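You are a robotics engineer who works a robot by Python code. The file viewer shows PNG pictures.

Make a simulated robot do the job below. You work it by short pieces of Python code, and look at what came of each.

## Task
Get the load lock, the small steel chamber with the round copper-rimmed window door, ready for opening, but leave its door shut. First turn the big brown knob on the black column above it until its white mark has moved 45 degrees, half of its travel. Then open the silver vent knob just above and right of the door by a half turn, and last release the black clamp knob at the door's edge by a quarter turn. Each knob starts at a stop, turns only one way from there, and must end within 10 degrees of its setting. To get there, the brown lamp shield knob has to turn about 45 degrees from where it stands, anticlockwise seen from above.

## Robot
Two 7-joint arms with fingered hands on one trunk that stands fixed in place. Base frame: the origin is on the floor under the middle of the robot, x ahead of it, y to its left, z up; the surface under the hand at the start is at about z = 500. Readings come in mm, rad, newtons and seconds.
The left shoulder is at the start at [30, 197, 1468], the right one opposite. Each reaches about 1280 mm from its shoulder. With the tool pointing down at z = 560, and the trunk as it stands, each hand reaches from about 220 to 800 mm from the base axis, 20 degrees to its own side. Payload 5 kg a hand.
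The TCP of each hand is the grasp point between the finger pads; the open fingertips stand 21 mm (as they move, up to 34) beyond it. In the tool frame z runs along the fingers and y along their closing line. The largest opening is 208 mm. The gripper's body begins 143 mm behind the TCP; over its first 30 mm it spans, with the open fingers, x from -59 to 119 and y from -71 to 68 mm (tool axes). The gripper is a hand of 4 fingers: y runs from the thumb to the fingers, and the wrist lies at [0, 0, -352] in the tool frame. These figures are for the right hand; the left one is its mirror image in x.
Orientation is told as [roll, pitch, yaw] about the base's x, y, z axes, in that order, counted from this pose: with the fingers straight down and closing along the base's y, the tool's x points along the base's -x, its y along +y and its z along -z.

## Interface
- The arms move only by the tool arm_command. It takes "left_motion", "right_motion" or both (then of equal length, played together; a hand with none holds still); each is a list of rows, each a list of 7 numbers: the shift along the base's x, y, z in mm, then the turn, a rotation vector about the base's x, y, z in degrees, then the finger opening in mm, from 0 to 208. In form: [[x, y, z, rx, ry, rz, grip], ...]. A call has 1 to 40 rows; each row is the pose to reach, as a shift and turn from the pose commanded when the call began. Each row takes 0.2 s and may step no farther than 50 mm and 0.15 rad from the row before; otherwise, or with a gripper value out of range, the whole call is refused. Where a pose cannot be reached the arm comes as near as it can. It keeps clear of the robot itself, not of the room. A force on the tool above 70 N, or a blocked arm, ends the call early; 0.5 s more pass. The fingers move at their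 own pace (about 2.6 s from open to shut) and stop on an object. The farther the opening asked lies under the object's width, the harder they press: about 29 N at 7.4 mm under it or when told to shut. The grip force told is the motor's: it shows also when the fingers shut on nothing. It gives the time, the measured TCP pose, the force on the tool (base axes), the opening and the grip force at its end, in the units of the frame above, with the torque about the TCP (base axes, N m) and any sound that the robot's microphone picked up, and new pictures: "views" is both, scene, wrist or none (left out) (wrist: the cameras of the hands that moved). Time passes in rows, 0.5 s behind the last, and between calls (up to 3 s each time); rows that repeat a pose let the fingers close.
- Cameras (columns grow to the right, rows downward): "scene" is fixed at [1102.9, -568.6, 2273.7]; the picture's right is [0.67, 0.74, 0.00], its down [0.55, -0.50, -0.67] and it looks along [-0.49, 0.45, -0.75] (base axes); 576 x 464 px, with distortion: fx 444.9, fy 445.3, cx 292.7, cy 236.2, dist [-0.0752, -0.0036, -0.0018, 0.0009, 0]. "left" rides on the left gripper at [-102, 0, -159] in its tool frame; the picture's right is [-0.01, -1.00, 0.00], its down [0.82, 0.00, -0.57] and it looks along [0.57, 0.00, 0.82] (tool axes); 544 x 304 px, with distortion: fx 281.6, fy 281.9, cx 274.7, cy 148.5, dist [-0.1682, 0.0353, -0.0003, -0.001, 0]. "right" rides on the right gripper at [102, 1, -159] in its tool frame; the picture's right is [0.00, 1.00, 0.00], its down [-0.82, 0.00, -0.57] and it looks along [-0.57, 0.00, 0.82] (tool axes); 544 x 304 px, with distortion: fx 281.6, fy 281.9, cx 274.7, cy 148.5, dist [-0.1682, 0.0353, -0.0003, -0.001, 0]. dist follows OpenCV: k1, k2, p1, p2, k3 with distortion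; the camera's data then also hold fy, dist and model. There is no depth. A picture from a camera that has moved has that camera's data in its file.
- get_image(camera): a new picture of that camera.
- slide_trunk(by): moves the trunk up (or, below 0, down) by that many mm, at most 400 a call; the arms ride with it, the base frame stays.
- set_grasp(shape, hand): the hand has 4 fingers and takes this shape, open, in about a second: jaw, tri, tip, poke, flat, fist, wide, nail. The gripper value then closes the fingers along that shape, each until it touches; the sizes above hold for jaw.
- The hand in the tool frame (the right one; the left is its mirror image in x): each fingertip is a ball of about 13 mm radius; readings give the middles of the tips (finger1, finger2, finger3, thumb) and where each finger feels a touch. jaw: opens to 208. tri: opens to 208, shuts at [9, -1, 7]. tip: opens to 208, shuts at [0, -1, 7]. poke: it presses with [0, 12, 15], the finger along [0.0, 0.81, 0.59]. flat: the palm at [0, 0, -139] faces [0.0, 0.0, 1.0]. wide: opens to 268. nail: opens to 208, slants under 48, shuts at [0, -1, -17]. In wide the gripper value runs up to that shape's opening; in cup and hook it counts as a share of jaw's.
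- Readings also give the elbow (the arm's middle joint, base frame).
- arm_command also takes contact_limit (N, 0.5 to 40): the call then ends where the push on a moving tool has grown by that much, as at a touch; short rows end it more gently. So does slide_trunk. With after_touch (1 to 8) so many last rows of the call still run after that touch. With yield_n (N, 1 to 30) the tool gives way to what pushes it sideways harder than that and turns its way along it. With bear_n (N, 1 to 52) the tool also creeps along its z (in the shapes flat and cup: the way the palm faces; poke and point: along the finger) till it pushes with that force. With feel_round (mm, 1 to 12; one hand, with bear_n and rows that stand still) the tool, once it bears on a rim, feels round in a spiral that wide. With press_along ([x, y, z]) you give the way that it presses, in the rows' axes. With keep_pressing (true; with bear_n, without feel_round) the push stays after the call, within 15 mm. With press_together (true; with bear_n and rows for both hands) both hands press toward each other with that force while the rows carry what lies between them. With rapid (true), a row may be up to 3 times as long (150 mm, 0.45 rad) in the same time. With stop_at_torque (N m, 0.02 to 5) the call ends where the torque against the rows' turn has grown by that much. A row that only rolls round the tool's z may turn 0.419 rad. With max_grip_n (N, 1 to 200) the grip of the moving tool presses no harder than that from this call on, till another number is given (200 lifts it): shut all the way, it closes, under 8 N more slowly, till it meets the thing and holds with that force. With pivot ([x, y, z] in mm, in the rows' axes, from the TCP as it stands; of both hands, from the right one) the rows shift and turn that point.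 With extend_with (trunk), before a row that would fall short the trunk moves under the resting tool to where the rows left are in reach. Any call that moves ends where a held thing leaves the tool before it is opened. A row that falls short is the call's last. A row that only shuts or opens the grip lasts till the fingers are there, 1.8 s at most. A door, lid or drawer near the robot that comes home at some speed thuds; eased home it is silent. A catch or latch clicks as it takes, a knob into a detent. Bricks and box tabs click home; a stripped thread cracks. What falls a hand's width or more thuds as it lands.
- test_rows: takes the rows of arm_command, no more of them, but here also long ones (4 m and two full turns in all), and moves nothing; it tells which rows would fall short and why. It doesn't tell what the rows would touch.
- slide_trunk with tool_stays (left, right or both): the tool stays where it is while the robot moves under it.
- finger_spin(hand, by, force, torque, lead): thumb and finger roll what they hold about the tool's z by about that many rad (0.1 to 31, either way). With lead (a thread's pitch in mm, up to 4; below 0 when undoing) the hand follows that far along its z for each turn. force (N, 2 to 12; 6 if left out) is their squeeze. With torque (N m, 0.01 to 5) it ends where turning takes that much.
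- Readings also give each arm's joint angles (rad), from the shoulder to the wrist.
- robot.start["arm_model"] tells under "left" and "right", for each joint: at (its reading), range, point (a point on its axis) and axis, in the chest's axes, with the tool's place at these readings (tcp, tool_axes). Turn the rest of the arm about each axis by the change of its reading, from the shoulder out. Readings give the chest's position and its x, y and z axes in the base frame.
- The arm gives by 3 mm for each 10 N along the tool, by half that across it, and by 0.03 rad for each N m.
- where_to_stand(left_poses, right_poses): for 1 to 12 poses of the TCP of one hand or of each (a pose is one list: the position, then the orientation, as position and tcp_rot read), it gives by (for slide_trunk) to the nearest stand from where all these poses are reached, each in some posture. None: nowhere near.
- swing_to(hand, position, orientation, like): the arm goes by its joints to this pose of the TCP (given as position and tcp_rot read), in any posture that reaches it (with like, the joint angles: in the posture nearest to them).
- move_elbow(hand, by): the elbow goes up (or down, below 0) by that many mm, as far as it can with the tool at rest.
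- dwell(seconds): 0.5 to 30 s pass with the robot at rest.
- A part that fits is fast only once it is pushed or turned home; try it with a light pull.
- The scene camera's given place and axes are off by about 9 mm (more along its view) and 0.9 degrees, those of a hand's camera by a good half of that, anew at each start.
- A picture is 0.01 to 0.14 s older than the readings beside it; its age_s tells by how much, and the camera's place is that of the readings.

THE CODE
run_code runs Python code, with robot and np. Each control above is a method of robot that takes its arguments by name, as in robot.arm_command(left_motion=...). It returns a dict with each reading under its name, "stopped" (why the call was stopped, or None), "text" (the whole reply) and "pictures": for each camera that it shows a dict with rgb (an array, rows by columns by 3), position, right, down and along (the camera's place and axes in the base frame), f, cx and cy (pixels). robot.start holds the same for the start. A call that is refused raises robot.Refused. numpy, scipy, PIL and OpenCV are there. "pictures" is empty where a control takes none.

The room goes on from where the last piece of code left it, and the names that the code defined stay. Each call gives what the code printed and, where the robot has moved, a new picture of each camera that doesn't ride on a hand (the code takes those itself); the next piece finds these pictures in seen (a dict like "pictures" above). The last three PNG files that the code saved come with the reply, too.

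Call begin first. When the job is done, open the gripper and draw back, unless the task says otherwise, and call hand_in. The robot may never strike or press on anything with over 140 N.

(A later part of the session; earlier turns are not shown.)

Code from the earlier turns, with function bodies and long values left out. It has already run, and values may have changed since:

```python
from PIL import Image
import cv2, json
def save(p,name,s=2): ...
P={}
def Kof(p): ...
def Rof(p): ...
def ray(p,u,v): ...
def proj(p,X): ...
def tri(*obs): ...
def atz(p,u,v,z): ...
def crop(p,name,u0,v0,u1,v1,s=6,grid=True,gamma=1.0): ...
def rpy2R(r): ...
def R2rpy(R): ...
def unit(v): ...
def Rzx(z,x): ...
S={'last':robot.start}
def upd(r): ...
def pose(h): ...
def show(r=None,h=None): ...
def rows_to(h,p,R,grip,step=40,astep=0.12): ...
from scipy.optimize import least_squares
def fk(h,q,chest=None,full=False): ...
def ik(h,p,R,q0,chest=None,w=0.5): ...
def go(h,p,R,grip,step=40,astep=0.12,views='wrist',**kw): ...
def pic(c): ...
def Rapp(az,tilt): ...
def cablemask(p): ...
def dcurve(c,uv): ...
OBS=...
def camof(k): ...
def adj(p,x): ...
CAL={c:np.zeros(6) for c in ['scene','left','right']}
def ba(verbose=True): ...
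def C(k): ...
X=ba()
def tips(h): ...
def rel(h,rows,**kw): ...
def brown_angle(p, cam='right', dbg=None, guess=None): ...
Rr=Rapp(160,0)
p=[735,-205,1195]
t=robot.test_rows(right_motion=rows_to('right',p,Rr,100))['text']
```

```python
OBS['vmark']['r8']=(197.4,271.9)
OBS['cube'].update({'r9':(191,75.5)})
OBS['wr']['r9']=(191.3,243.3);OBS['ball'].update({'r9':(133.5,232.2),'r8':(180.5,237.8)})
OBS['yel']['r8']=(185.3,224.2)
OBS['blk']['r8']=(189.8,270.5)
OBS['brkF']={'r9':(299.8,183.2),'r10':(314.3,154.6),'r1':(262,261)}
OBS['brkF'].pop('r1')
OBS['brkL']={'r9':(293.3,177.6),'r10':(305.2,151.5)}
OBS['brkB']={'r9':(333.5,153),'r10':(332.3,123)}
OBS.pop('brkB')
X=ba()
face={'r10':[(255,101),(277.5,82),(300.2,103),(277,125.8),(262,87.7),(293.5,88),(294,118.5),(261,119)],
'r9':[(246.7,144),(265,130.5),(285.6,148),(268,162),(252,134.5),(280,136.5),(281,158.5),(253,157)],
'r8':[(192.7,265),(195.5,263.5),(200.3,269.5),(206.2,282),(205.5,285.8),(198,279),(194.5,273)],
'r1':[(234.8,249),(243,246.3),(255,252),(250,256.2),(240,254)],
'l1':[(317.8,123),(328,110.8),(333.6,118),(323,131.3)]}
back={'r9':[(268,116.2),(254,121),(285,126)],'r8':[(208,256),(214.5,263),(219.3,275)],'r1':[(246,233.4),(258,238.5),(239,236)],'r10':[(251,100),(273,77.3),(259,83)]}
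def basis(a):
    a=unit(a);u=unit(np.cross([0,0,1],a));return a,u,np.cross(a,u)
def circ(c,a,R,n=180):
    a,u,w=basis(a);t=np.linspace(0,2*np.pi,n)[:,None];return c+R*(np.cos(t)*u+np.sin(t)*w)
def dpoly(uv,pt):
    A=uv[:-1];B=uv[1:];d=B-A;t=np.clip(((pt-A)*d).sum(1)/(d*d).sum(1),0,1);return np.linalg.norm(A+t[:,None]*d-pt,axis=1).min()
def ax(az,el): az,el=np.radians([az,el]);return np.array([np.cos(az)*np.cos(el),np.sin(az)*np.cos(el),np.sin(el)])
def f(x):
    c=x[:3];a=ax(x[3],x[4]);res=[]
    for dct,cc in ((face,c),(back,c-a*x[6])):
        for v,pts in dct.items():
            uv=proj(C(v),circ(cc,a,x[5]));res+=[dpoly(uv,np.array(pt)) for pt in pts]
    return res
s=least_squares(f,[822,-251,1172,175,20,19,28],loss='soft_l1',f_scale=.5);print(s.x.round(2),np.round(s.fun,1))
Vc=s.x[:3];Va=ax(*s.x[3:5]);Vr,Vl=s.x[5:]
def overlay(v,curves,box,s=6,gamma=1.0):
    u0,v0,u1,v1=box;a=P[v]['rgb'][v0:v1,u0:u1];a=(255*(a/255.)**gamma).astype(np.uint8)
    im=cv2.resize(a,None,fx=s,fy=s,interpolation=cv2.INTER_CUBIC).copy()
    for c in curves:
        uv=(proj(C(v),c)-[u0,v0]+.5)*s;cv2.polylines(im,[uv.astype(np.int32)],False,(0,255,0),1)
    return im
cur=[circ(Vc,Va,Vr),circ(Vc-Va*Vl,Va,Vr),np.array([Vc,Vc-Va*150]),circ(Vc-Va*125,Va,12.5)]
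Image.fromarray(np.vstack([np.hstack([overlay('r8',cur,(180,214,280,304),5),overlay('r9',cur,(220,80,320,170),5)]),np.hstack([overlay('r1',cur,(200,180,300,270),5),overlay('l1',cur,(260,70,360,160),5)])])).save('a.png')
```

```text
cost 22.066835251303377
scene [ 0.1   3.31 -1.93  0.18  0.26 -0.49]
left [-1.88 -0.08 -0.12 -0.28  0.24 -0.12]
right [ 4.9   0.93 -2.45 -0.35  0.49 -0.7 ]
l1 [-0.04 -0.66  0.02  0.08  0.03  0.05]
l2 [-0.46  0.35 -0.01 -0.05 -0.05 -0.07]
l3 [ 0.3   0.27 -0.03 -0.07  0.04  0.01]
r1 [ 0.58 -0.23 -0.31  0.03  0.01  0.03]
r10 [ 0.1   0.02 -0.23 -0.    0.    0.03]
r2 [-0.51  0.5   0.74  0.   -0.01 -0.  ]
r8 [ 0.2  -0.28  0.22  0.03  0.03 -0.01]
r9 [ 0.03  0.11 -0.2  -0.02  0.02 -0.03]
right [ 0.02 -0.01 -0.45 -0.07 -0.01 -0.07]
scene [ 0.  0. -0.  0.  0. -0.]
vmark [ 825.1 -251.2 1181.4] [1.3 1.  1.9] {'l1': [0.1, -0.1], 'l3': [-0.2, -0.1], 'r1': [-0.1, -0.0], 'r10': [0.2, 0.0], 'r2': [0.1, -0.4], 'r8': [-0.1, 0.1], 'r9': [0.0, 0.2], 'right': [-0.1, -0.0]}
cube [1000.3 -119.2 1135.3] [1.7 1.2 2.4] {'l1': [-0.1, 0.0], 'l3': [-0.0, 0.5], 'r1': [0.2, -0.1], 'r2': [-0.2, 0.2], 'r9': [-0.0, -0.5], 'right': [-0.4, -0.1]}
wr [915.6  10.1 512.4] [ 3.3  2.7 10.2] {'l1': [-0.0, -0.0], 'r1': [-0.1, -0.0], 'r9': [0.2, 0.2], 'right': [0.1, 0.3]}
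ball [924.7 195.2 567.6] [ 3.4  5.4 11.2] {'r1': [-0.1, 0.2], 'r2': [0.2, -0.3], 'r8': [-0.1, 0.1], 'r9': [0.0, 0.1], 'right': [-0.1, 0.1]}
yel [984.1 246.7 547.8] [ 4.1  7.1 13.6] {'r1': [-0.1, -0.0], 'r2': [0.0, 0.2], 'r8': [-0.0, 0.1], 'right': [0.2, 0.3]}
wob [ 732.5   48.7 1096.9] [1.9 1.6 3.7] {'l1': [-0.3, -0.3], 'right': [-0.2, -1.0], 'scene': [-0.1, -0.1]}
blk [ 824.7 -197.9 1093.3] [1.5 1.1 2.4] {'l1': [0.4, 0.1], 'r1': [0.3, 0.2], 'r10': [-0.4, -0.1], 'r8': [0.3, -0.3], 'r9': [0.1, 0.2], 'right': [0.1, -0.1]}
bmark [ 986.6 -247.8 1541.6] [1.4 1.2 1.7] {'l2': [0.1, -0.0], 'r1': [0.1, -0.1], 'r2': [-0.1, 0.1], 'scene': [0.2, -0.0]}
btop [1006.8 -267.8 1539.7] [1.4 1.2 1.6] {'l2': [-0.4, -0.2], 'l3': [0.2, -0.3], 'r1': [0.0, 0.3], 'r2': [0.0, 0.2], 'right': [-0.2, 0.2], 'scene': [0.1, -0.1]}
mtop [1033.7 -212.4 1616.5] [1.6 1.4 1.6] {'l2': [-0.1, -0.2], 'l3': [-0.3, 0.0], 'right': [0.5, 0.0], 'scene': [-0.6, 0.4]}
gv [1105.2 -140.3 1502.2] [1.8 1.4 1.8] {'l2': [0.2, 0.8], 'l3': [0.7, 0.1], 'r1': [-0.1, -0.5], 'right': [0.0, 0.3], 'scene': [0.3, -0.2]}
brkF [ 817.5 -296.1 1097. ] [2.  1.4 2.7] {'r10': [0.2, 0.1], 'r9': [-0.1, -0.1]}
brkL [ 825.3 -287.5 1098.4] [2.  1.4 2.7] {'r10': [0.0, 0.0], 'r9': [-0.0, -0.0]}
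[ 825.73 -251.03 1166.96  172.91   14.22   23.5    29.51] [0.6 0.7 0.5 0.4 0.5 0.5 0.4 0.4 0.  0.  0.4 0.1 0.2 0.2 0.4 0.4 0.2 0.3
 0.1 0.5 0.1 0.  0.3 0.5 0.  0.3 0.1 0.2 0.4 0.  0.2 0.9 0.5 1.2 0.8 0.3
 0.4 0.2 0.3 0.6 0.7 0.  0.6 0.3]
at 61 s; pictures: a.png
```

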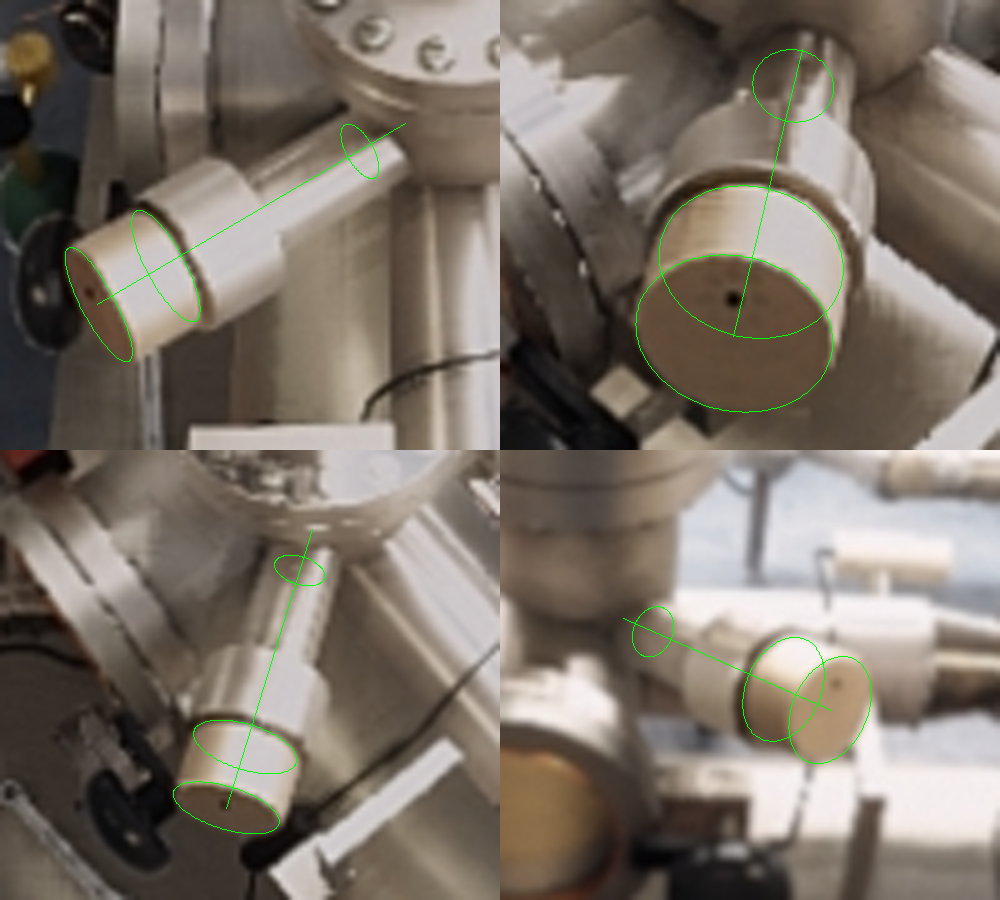

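```python
Va=ax(173.3,14.5)
def frame(a):
    fw=-unit(a);rt=unit(np.cross(fw,[0,0,1]));return fw,rt,np.cross(rt,fw)
def Rroll(a,th):
    fw,rt,up=frame(a);y=np.cos(np.radians(th))*rt+np.sin(np.radians(th))*up
    return np.array([np.cross(y,fw),y,fw]).T
def face_view(p,c,a,cam,half=35,s=5):
    q=adj(p,CAL[cam]);fw,rt,up=frame(a);g=np.arange(-half,half+.001,1/s);xx,yy=np.meshgrid(g,g)
    W=c+xx.reshape(-1,1)*rt-yy.reshape(-1,1)*up
    uv=proj(q,W).reshape(len(g),len(g),2).astype(np.float32)
    return cv2.remap(p['rgb'],uv[...,0],uv[...,1],cv2.INTER_CUBIC),xx,-yy
def vent_angle(p,cam='right'):
    im,xx,yy=face_view(p,Vc+Va*4,Va,cam);b=im.astype(float).mean(2);b=cv2.GaussianBlur(b,(0,0),5)-cv2.GaussianBlur(b,(0,0),14)
    rr=np.hypot(xx,yy);b[(rr<9)|(rr>18)]=99;i=np.unravel_index(b.argmin(),b.shape)
    cv2.drawMarker(im,(175,175),(0,255,0));cv2.circle(im,(175,175),int(Vr*5),(0,255,0),1);cv2.circle(im,(int(i[1]),int(i[0])),14,(255,0,0),1)
    return round(float(np.degrees(np.arctan2(yy[i],xx[i]))%360),1),round(float(rr[i]),1),im
print(vent_angle(P['r9'])[:2],vent_angle(P['r10'])[:2])
Rg=Rroll(Va,-30);p=Vc+Va*45
t=robot.test_rows(right_motion=rows_to('right',p,Rg,70))['text'];print(t)
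r=go('right',p,Rg,70,step=20,astep=0.08);r=go('right',p,Rg,70);print(p,R2rpy(Rg),r['right_fingertips'])
P['r11']=pic('right');save(P['r11'],'r.png');a=vent_angle(P['r11']);print(a[:2]);Image.fromarray(np.hstack([vent_angle(P['r10'])[2],a[2]])).save('a.png')
```

```text
(89.2, 14.2) (90.0, 13.8)
every row is in reach
right fingertips at the last pose, as now bent (base frame): [[734.0, -401.0, 1135.0], [777.0, -299.0, 1147.0], [722.0, -362.0, 1074.0], [803.0, -190.0, 1211.0]]
t 63.1 stopped None
right pos [783.1, -244.4, 1179.0] rot [-1.1, 0.987, 1.867] F [0.5, -0.9, -0.1] M [-0.03, -0.01, -0.02] w 69.1 gf 0.0 q [-0.087, 0.939, -0.291, 2.302, 0.047, -1.435, 1.99] elbow [442.7, -259.3, 1710.2]
t 63.8 stopped None
right pos [781.6, -245.3, 1178.0] rot [-1.1, 0.993, 1.853] F [0.7, 0.3, -0.2] M [-0.01, -0.02, 0.01] w 69.1 gf 0.1 q [-0.091, 0.942, -0.286, 2.3, 0.07, -1.438, 1.984] elbow [440.0, -256.7, 1707.2]
[ 782.45721139 -245.94791082 1178.22482718] [-1.09345584  0.9944153   1.86305125] [[36.7, 163.5, -19.9], [0.3, 46.6, 9.5], [-37.2, 164.0, -20.2], [0.3, -50.9, 5.5]]
(87.2, 12.4)
at 64 s; pictures: scene, r.png, a.png
```

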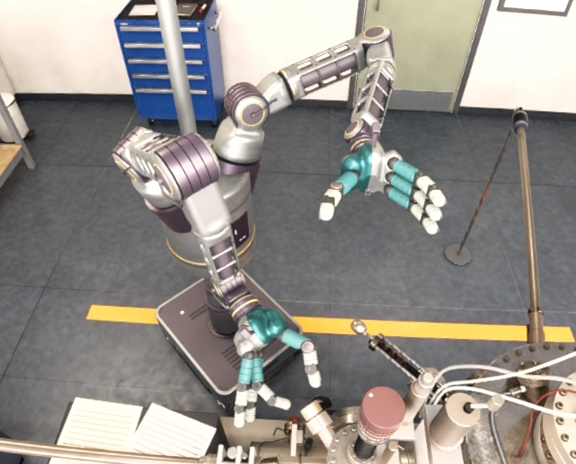

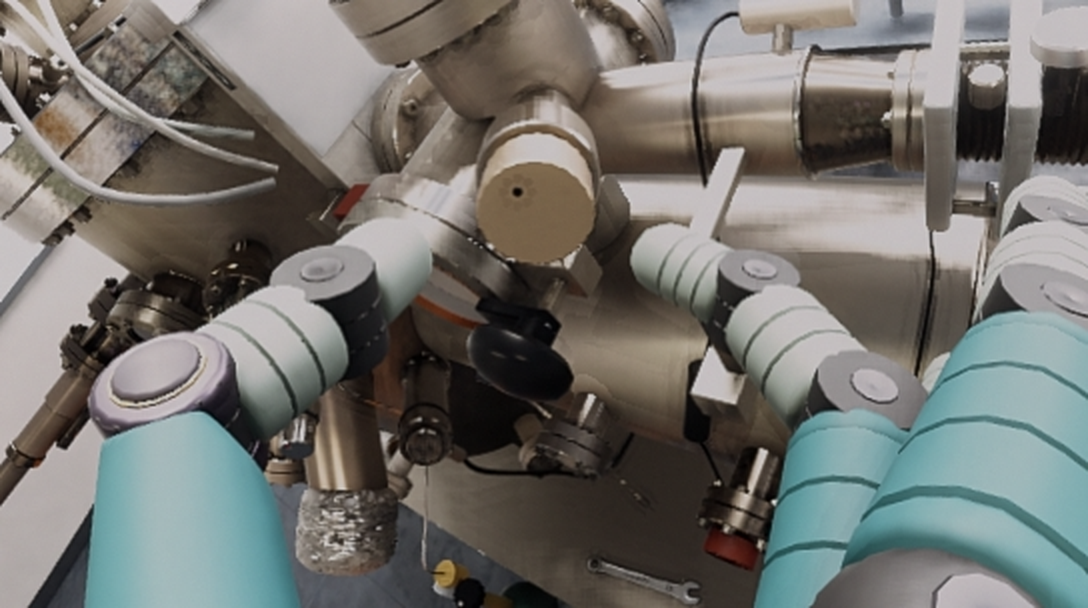

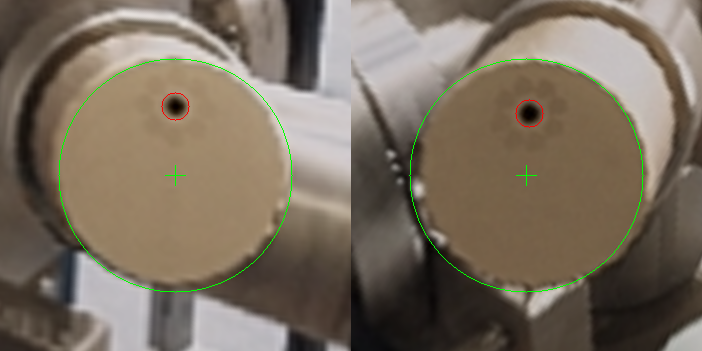

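```python
Gv=Vc-Va*6
r=go('right',Gv,Rg,70,step=10,contact_limit=5)
print(Gv,r['right_touch'] if 'right_touch' in r else None)
P['r12']=pic('right');save(P['r12'],'r.png')
```

```text
t 66.5 stopped None
right pos [831.7, -252.4, 1166.5] rot [-1.088, 0.999, 1.861] F [0.1, -0.2, -0.2] M [0.02, 0.0, -0.01] w 69.1 gf 0.1 q [-0.084, 0.969, -0.291, 2.176, 0.068, -1.339, 1.977] elbow [447.0, -256.0, 1699.1]
[ 831.49553826 -251.70859026 1165.45544697] None
at 66 s; pictures: scene, r.png
```

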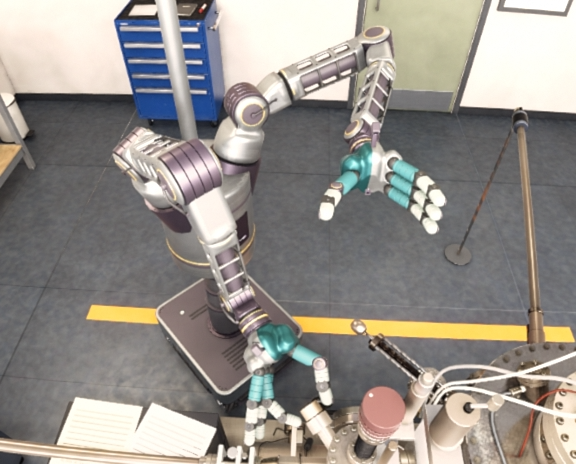

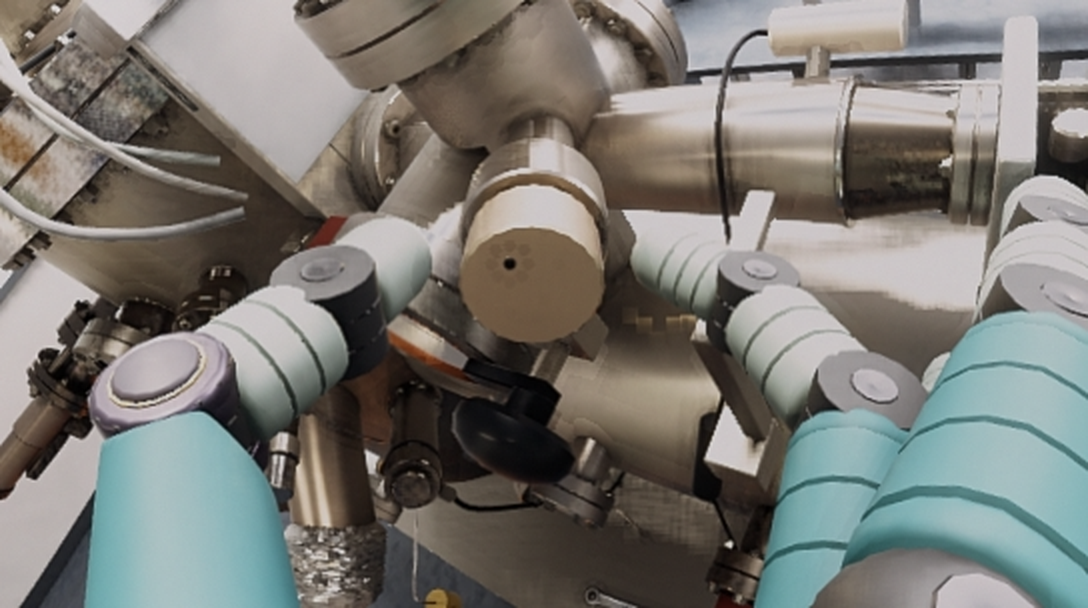

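```python
def ft(h='right'):
    r=S['last'];pp,RR=pose(h);F=np.array(r.get(h+'_mean force',r[h+'_contact_force']))
    print('  Ftool',(RR.T@F).round(1),'Mtool',(RR.T@r[h+'_moment']).round(2),'touch',r.get(h+'_touch'))
r=rel('right',[[0,0,0,0,0,0,56]]*2)
r=rel('right',[[0,0,0,0,0,0,36]]*5,max_grip_n=15);ft()
print(vent_angle(pic('right'))[:2])
def spin(h,a,deg,grip,step=3,piv=(0,-0.9,7),**kw):
    pp,RR=pose(h);n=int(np.ceil(abs(deg)/step))
    rows=[[0,0,0]+list(a*deg*k/n)+[grip] for k in range(1,n+1)];rows+=[rows[-1]]*2
    r=rel(h,rows,pivot=list(RR@np.array(piv)),**kw);ft(h);return r
r=spin('right',Va,12,36,step=1.5,stop_at_torque=0.3)
P['r13']=pic('right');save(P['r13'],'r.png');a=vent_angle(P['r13']);print(a[:2]);Image.fromarray(a[2]).save('a.png')
```

```text
t 67.5 stopped None
right pos [831.8, -252.4, 1166.5] rot [-1.088, 0.999, 1.862] F [0.0, 0.2, 0.5] M [0.03, -0.02, 0.03] w 55.7 gf 0.0 q [-0.084, 0.967, -0.291, 2.176, 0.068, -1.337, 1.977] elbow [447.0, -256.0, 1699.1]
t 69.6 stopped None
right pos [832.5, -253.2, 1166.9] rot [-1.088, 0.999, 1.862] F [2.3, 0.2, 0.7] M [-0.02, 0.05, -0.06] w 44.8 gf 15.3 q [-0.086, 0.967, -0.291, 2.175, 0.07, -1.337, 1.976] elbow [447.0, -256.0, 1699.1]
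  Ftool [ 0.1 -0.4  1.1] Mtool [-0.08 -0.01 -0.01] touch [None, [-1.3, 23.6, 8.5], None, [-1.6, -24.8, 4.5]]
(92.9, 11.8)
t 71.8 stopped None
right pos [832.6, -253.3, 1167.2] rot [-0.866, 1.173, 2.113] F [0.7, 3.3, 0.7] M [0.06, 0.02, 0.01] w 44.2 gf 15.1 q [-0.148, 0.986, -0.365, 2.175, 0.075, -1.332, 1.836] elbow [447.1, -231.0, 1701.7]
  Ftool [-0.6 -2.8 -0.6] Mtool [ 0.01 -0.03  0.05] touch [None, [-2.0, 24.0, 7.6], None, [-1.9, -25.4, 4.3]]
(98.7, 13.2)
at 72 s; pictures: scene, r.png, a.png
```

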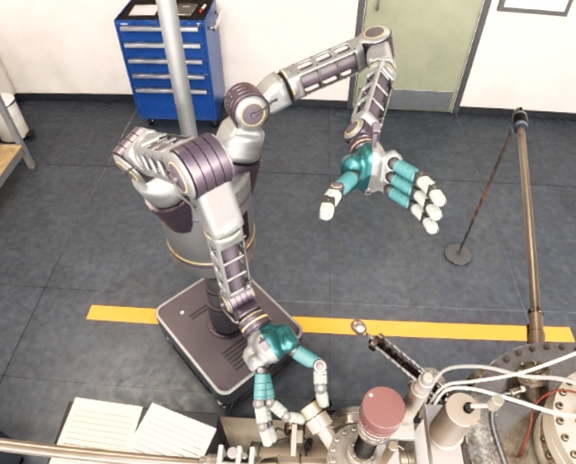

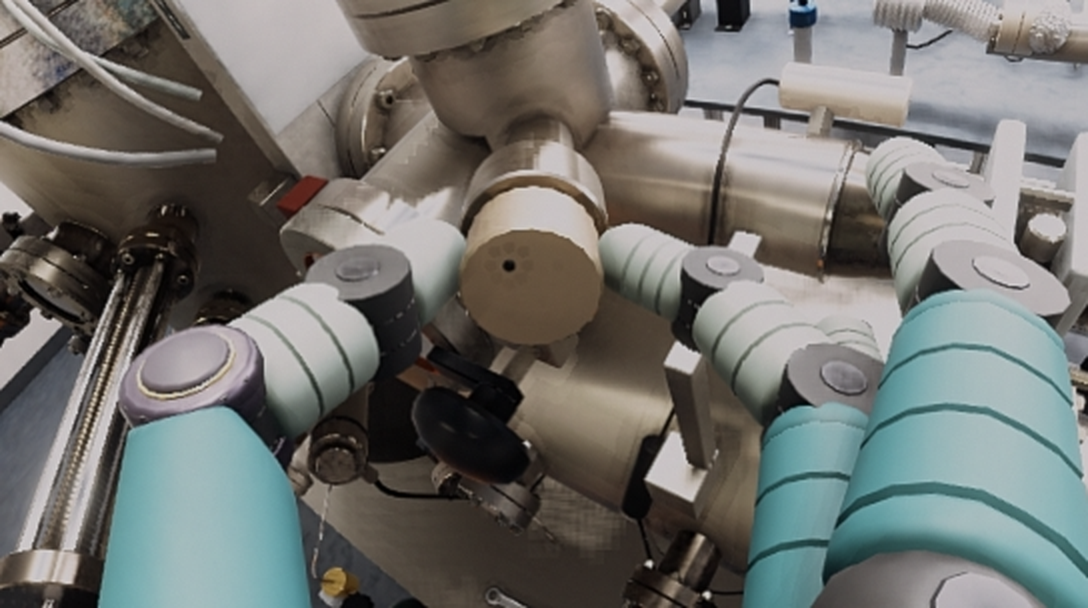

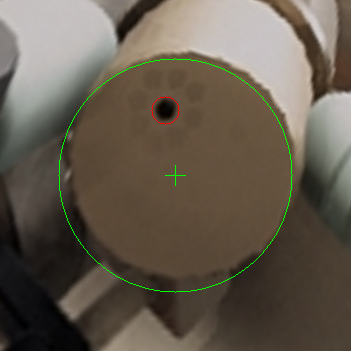

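```python
print(S['last']['right_fingertips'])
r=spin('right',Va,24,36,step=3,stop_at_torque=0.4,piv=(-1,-0.7,7))
r=spin('right',Va,24,36,step=3,stop_at_torque=0.4,piv=(-1,-0.7,7))
P['r14']=pic('right');save(P['r14'],'r.png');a=vent_angle(P['r14']);print(a[:2]);Image.fromarray(a[2]).save('a.png')
```

```text
[[37.5, 125.2, 6.1], [-0.2, 34.1, 8.6], [-36.6, 124.6, 5.8], [0.6, -37.0, 5.4]]
t 73.9 stopped None
right pos [834.1, -252.3, 1167.2] rot [0.405, 1.297, -2.836] F [-1.1, 3.5, 2.6] M [0.04, -0.02, -0.02] w 44.1 gf 14.8 q [-0.264, 1.037, -0.497, 2.171, 0.091, -1.325, 1.538] elbow [450.7, -182.0, 1698.8]
  Ftool [ 1.8 -2.4 -2.1] Mtool [-0.01  0.01  0.05] touch [None, [-2.0, 24.3, 7.5], None, [-2.3, -24.4, 5.8]]
t 76.0 stopped None
right pos [834.4, -251.8, 1167.3] rot [1.099, 0.991, -2.091] F [0.4, 4.7, 1.8] M [0.04, -0.03, 0.05] w 44.2 gf 15.0 q [-0.389, 1.101, -0.634, 2.173, 0.119, -1.309, 1.26] elbow [449.4, -126.4, 1690.3]
  Ftool [ 4.3 -2.8 -1.5] Mtool [0.04 0.05 0.03] touch [None, [-2.2, 24.1, 9.1], None, [-2.1, -25.4, 5.0]]
(147.1, 12.1)
at 76 s; pictures: scene, r.png, a.png
```

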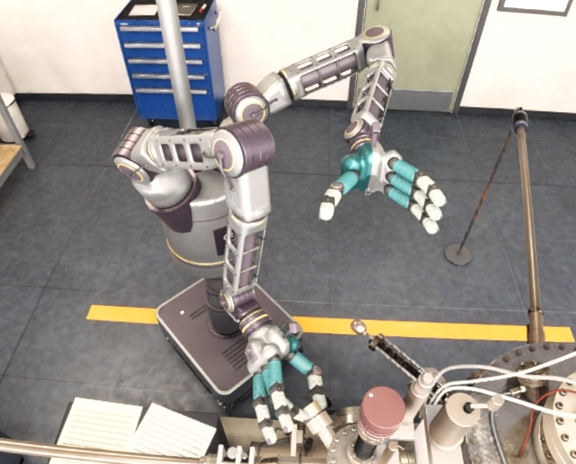

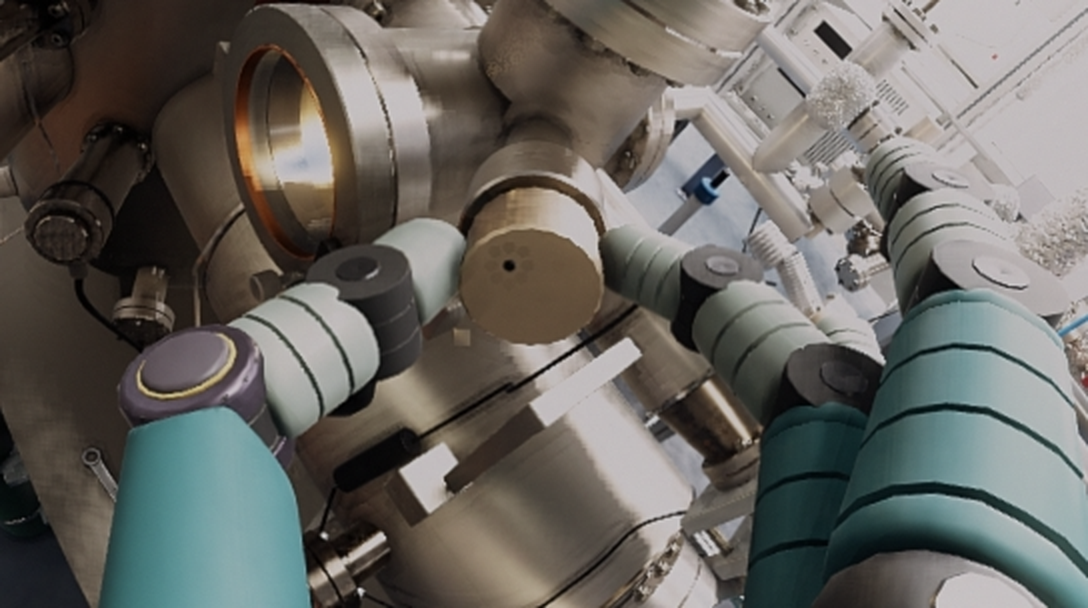

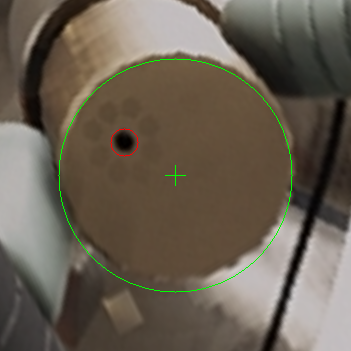

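```python
r=rel('right',[[0,0,0,0,0,0,60]]*3);ft()
r=spin('right',Va,-60,60,step=5,piv=(-1,-0.7,7))
a=vent_angle(pic('right'));print('after release',a[:2])
r=rel('right',[[0,0,0,0,0,0,36]]*5,max_grip_n=15);ft()
r=spin('right',Va,60,36,step=3,stop_at_torque=0.4,piv=(-1,-0.7,7))
P['r15']=pic('right');save(P['r15'],'r.png');b=vent_angle(P['r15']);print(b[:2]);Image.fromarray(np.hstack([a[2],b[2]])).save('a.png')
```

```text
t 78.7 stopped None
right pos [834.6, -251.4, 1167.1] rot [1.098, 0.991, -2.093] F [-0.2, -0.5, 0.0] M [0.03, 0.0, -0.01] w 59.6 gf 0.1 q [-0.391, 1.101, -0.634, 2.173, 0.122, -1.307, 1.258] elbow [449.0, -124.8, 1691.4]
  Ftool [ 0.3 -0.5 -0.1] Mtool [-0.   -0.    0.03] touch None
t 81.6 stopped None
right pos [834.2, -253.4, 1167.9] rot [-1.083, 0.998, 1.872] F [0.1, 0.5, -0.5] M [-0.03, -0.02, 0.02] w 59.7 gf 0.1 q [-0.072, 0.965, -0.283, 2.173, 0.058, -1.332, 1.97] elbow [446.0, -261.1, 1699.6]
  Ftool [0.  0.1 0.1] Mtool [ 0.02  0.01 -0.03] touch None
after release (149.5, 13.0)
t 84.5 stopped None
right pos [834.4, -253.5, 1167.9] rot [-1.08, 0.998, 1.872] F [1.7, 0.3, 1.3] M [0.01, 0.03, -0.09] w 43.4 gf 14.9 q [-0.072, 0.963, -0.283, 2.173, 0.061, -1.33, 1.969] elbow [447.8, -263.1, 1700.6]
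  Ftool [-0.  -0.9  0.3] Mtool [-0.09  0.02  0.03] touch [None, [-2.3, 24.0, 8.5], None, [-3.7, -25.1, 4.5]]
t 89.0 stopped None
right pos [833.8, -250.1, 1168.5] rot [1.096, 0.993, -2.09] F [3.1, 3.3, 2.9] M [0.02, -0.05, -0.02] w 43.6 gf 15.5 q [-0.387, 1.096, -0.632, 2.175, 0.112, -1.307, 1.257] elbow [450.4, -127.7, 1689.4]
  Ftool [ 4.6 -1.1  1.3] Mtool [-0.04  0.03  0.03] touch [None, [-2.1, 22.7, 7.9], None, [-3.3, -25.0, 4.2]]
(209.3, 13.1)
at 89 s; pictures: scene, r.png, a.png
```

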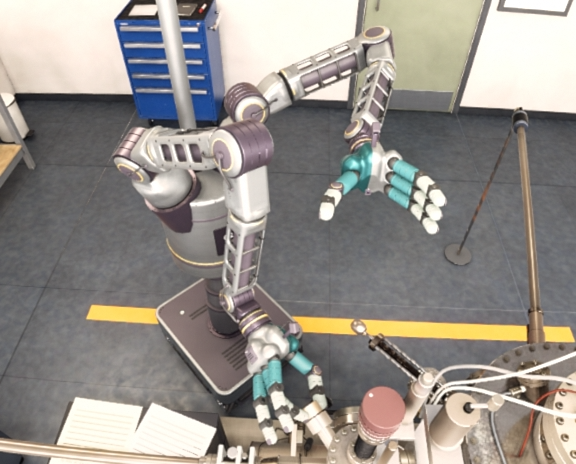

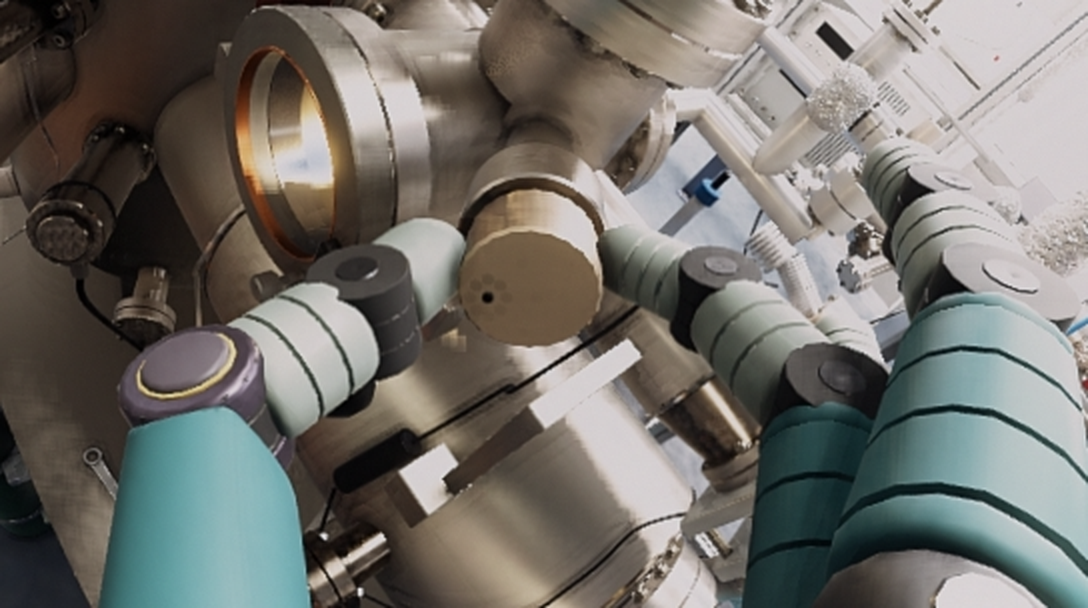

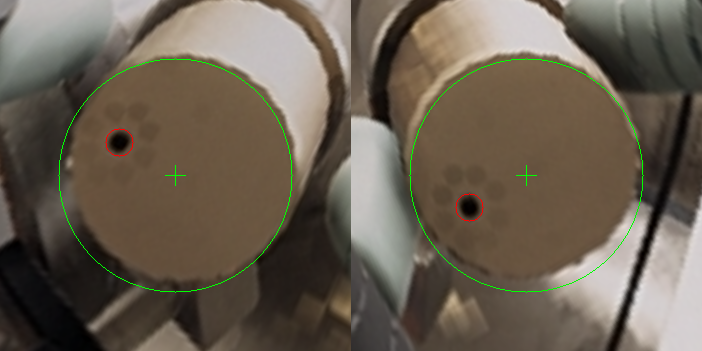

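```python
r=rel('right',[[0,0,0,0,0,0,60]]*3);ft()
r=spin('right',Va,-60,60,step=5,piv=(-1,-0.7,7))
pp,RR=pose('right');r=rel('right',[list(-RR[:,0]*1.0-RR[:,2]*1.0)+[0,0,0,60]]*2)
a=vent_angle(pic('right'));print('after release',a[:2])
r=rel('right',[[0,0,0,0,0,0,36]]*5,max_grip_n=15);ft()
r=spin('right',Va,48,36,step=3,stop_at_torque=0.4,piv=(0,-0.7,7))
if not r['stopped']: r=spin('right',Va,12,36,step=1.5,stop_at_torque=0.25,piv=(0,-0.7,7))
P['r16']=pic('right');save(P['r16'],'r.png');b=vent_angle(P['r16']);print(b[:2]);Image.fromarray(np.hstack([a[2],b[2]])).save('a.png')
print([l for l in r['text'].split('\n') if 'sound' in l or 'hear' in l])
```

```text
t 91.8 stopped None
right pos [833.8, -250.3, 1168.8] rot [1.095, 0.991, -2.093] F [-0.3, 0.2, 0.8] M [0.02, 0.01, 0.0] w 59.9 gf 0.0 q [-0.389, 1.094, -0.632, 2.175, 0.115, -1.304, 1.257] elbow [446.7, -125.8, 1692.6]
  Ftool [ 0.  -0.5 -0. ] Mtool [ 0.01 -0.01  0.02] touch None
t 94.7 stopped None
right pos [832.7, -253.3, 1167.0] rot [-1.096, 0.994, 1.864] F [0.3, 0.9, 0.4] M [-0.01, 0.03, -0.04] w 59.9 gf 0.1 q [-0.077, 0.967, -0.293, 2.175, 0.051, -1.337, 1.984] elbow [447.9, -259.8, 1697.0]
  Ftool [ 0.  -0.1  0.2] Mtool [-0.05 -0.   -0.  ] touch None
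t 95.2 stopped None
right pos [831.2, -253.8, 1165.6] rot [-1.092, 0.996, 1.865] F [0.0, -0.7, 0.2] M [0.01, -0.03, -0.01] w 59.9 gf 0.0 q [-0.079, 0.969, -0.291, 2.178, 0.052, -1.342, 1.983] elbow [445.1, -258.4, 1696.7]
after release (209.0, 14.9)
t 97.0 stopped None
right pos [832.0, -253.3, 1167.1] rot [-1.087, 0.999, 1.866] F [0.3, -0.8, 0.1] M [-0.03, 0.01, -0.05] w 46.9 gf 14.6 q [-0.08, 0.967, -0.291, 2.178, 0.061, -1.339, 1.977] elbow [448.5, -258.4, 1701.3]
  Ftool [ 0.1 -0.1  0.9] Mtool [-0.05  0.02 -0.02] touch [None, [-1.8, 24.4, 8.9], None, [-0.5, -24.7, 4.9]]
t 100.7 stopped None
right pos [832.4, -252.2, 1166.3] rot [0.891, 1.167, -2.329] F [1.9, 2.7, 4.1] M [0.06, -0.03, -0.04] w 46.5 gf 15.2 q [-0.321, 1.066, -0.559, 2.175, 0.106, -1.326, 1.389] elbow [452.0, -155.7, 1694.5]
  Ftool [ 4.6 -0.6  0.9] Mtool [-0.03  0.01  0.07] touch [None, [-1.7, 23.5, 8.1], None, [0.1, -25.1, 5.2]]
t 102.8 stopped None
right pos [832.3, -251.8, 1166.4] rot [1.098, 0.992, -2.086] F [2.4, 2.4, 2.0] M [0.03, -0.06, -0.03] w 46.5 gf 14.9 q [-0.384, 1.098, -0.63, 2.178, 0.113, -1.316, 1.255] elbow [447.8, -127.7, 1691.4]
  Ftool [ 2.9 -1.1  2.3] Mtool [-0.05  0.04  0.04] touch [None, [-2.2, 23.3, 7.9], None, [0.3, -25.3, 5.1]]
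(266.6, 13.6)
[]
at 103 s; pictures: scene, r.png, a.png
```

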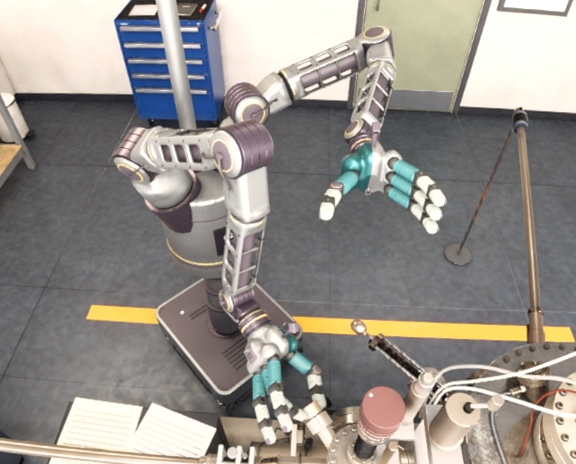

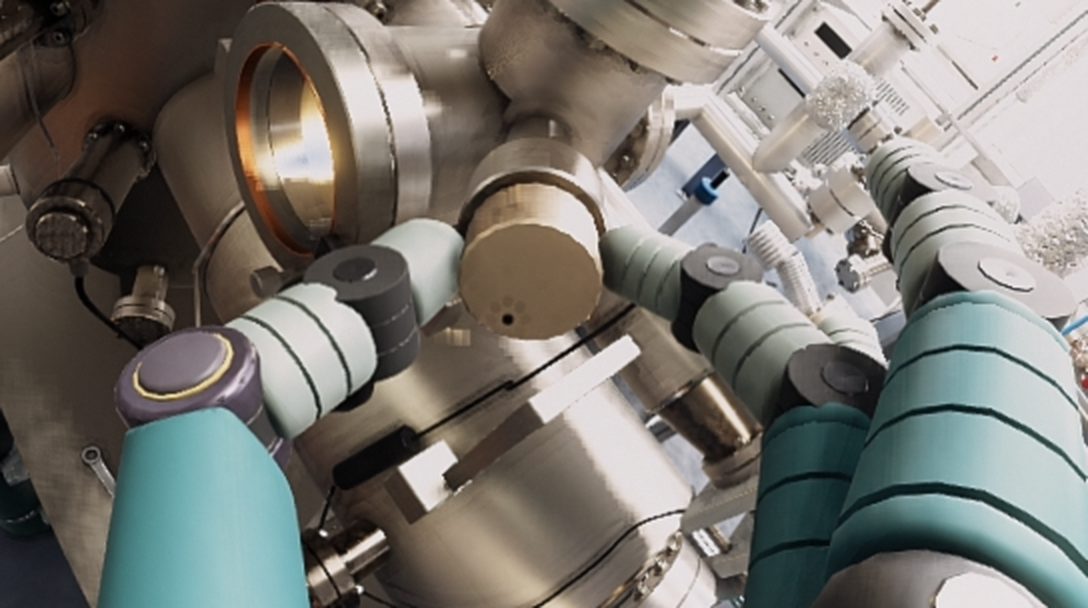

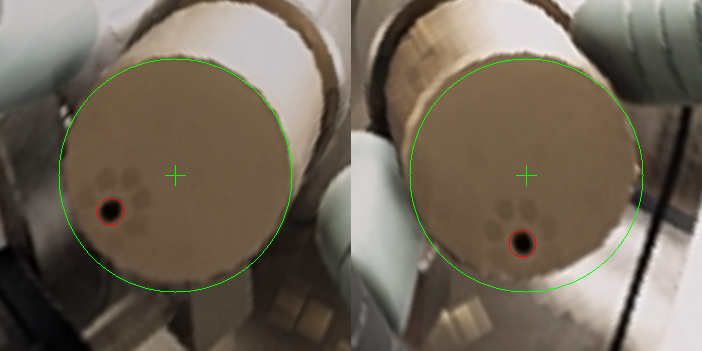

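```python
r=rel('right',[[0,0,0,0,0,0,62]]*3);ft()
r=rel('right',[list(Va*k)+[0,0,0,62] for k in [5,15,30,50,70,90]])
r=go('right',[735,-205,1195],Rapp(160,0),100)
P['r17']=pic('right');save(P['r17'],'r.png');b=vent_angle(P['r17']);print(b[:2]);Image.fromarray(np.hstack([vent_angle(P['r10'])[2],b[2]])).save('a.png')
```

```text
t 105.2 stopped None
right pos [832.2, -252.1, 1166.7] rot [1.096, 0.99, -2.089] F [-0.4, -0.4, 0.4] M [-0.02, 0.01, 0.0] w 63.4 gf 0.1 q [-0.384, 1.096, -0.63, 2.178, 0.113, -1.312, 1.253] elbow [450.9, -128.1, 1690.4]
  Ftool [ 0.3 -0.4 -0.2] Mtool [-0.   -0.01 -0.02] touch None
t 107.0 stopped None
right pos [747.0, -242.3, 1189.6] rot [1.097, 0.991, -2.091] F [0.3, -0.6, -0.2] M [0.02, -0.03, 0.02] w 63.8 gf 0.1 q [-0.422, 1.045, -0.62, 2.398, 0.131, -1.473, 1.251] elbow [434.0, -122.8, 1715.2]
t 108.7 stopped None
right pos [732.8, -206.0, 1194.7] rot [-0.136, 1.568, 2.649] F [0.1, -0.3, 0.6] M [-0.03, 0.03, 0.0] w 99.5 gf 0.0 q [-0.295, 1.21, -0.23, 2.262, 0.588, -1.848, 1.602] elbow [474.3, -122.6, 1631.0]
(268.4, 14.4)
at 109 s; pictures: scene, r.png, a.png
```

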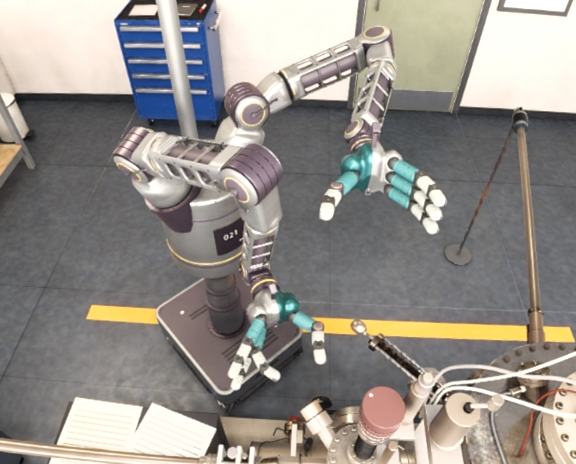

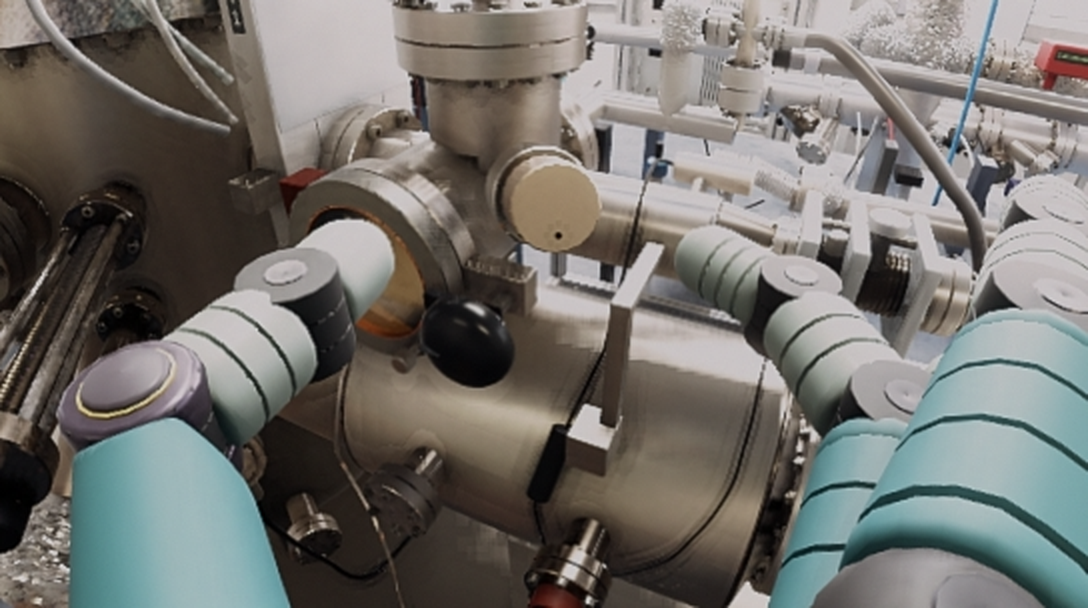

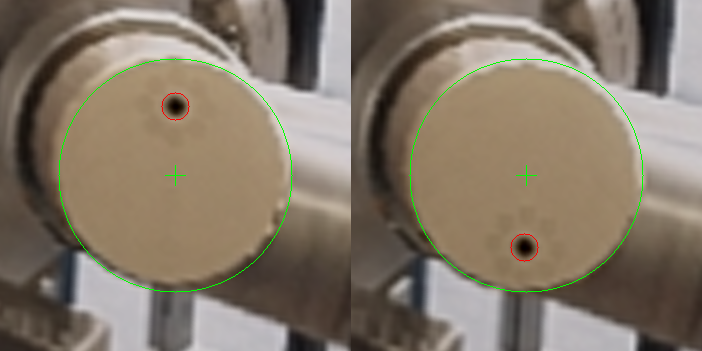

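```python
def crops(items,name,s=6,gamma=0.55):
    ims=[]
    for v,(u0,v0) in items:
        crop(P[v],'tmp.png',u0,v0,u0+90,v0+80,s,gamma=gamma);ims.append(np.array(Image.open('tmp.png')))
    rows=[np.hstack(ims[i:i+2]) for i in range(0,len(ims),2)];Image.fromarray(np.vstack(rows)).save(name)
crops([('r9',(190,130)),('r11',(215,130)),('r12',(210,165)),('r13',(190,165))],'a.png')
import os;os.remove('tmp.png')
Bc=X['blk'].copy();Ba=ax(135,0)
def RrollL(a,th): return Rroll(a,th)
for th in (135,180,225):
    Rb=Rroll(Ba,th)
    print(th,Rb[:,0].round(2),robot.where_to_stand(left_poses=[list(Bc+Ba*7)+list(R2rpy(Rb))])['text'])
    for dz in (0,-150,-280):
        ch=np.array(S['last']['chest position'])+[0,0,dz]
        q,e=ik('left',Bc+Ba*7,Rb,S['last']['left_joint angles'],chest=ch);print(dz,q,e,np.round(fk('left',q,ch,True)[2][3]))
```

```text
135 [ 0.5   0.5  -0.71] by: 0.0
0 [-2.241 -1.456 -2.285  1.973 -0.998 -0.383 -0.067] 138.0 [ 355.  542. 1370.]
-150 [-2.241 -1.456 -2.093  2.044 -0.645 -0.358 -0.384] 94.2 [ 359.  541. 1228.]
-280 [-2.241 -1.456 -1.888  2.097 -0.184 -0.35  -0.789] 79.3 [ 361.  541. 1106.]
180 [ 0.  0. -1.] by: 0.0
0 [-2.241 -1.456 -2.285  1.973  2.142  0.382 -2.422] 138.0 [ 355.  542. 1370.]
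-150 [-2.241 -1.456 -2.093  2.045 -0.644 -0.359  0.401] 94.2 [ 359.  541. 1228.]
-280 [-2.241 -1.456 -1.888  2.097 -0.184 -0.35  -0.004] 79.3 [ 361.  541. 1106.]
225 [-0.5  -0.5  -0.71] by: 0.0
0 [-2.241 -1.456 -2.285  1.973 -0.998 -0.383  1.504] 138.0 [ 355.  542. 1370.]
-150 [-2.241 -1.456 -2.093  2.045 -0.645 -0.358  1.186] 94.2 [ 359.  541. 1228.]
-280 [-2.241 -1.456 -1.888  2.097 -0.184 -0.35   0.781] 79.3 [ 361.  541. 1106.]
at 109 s; pictures: scene, a.png
```

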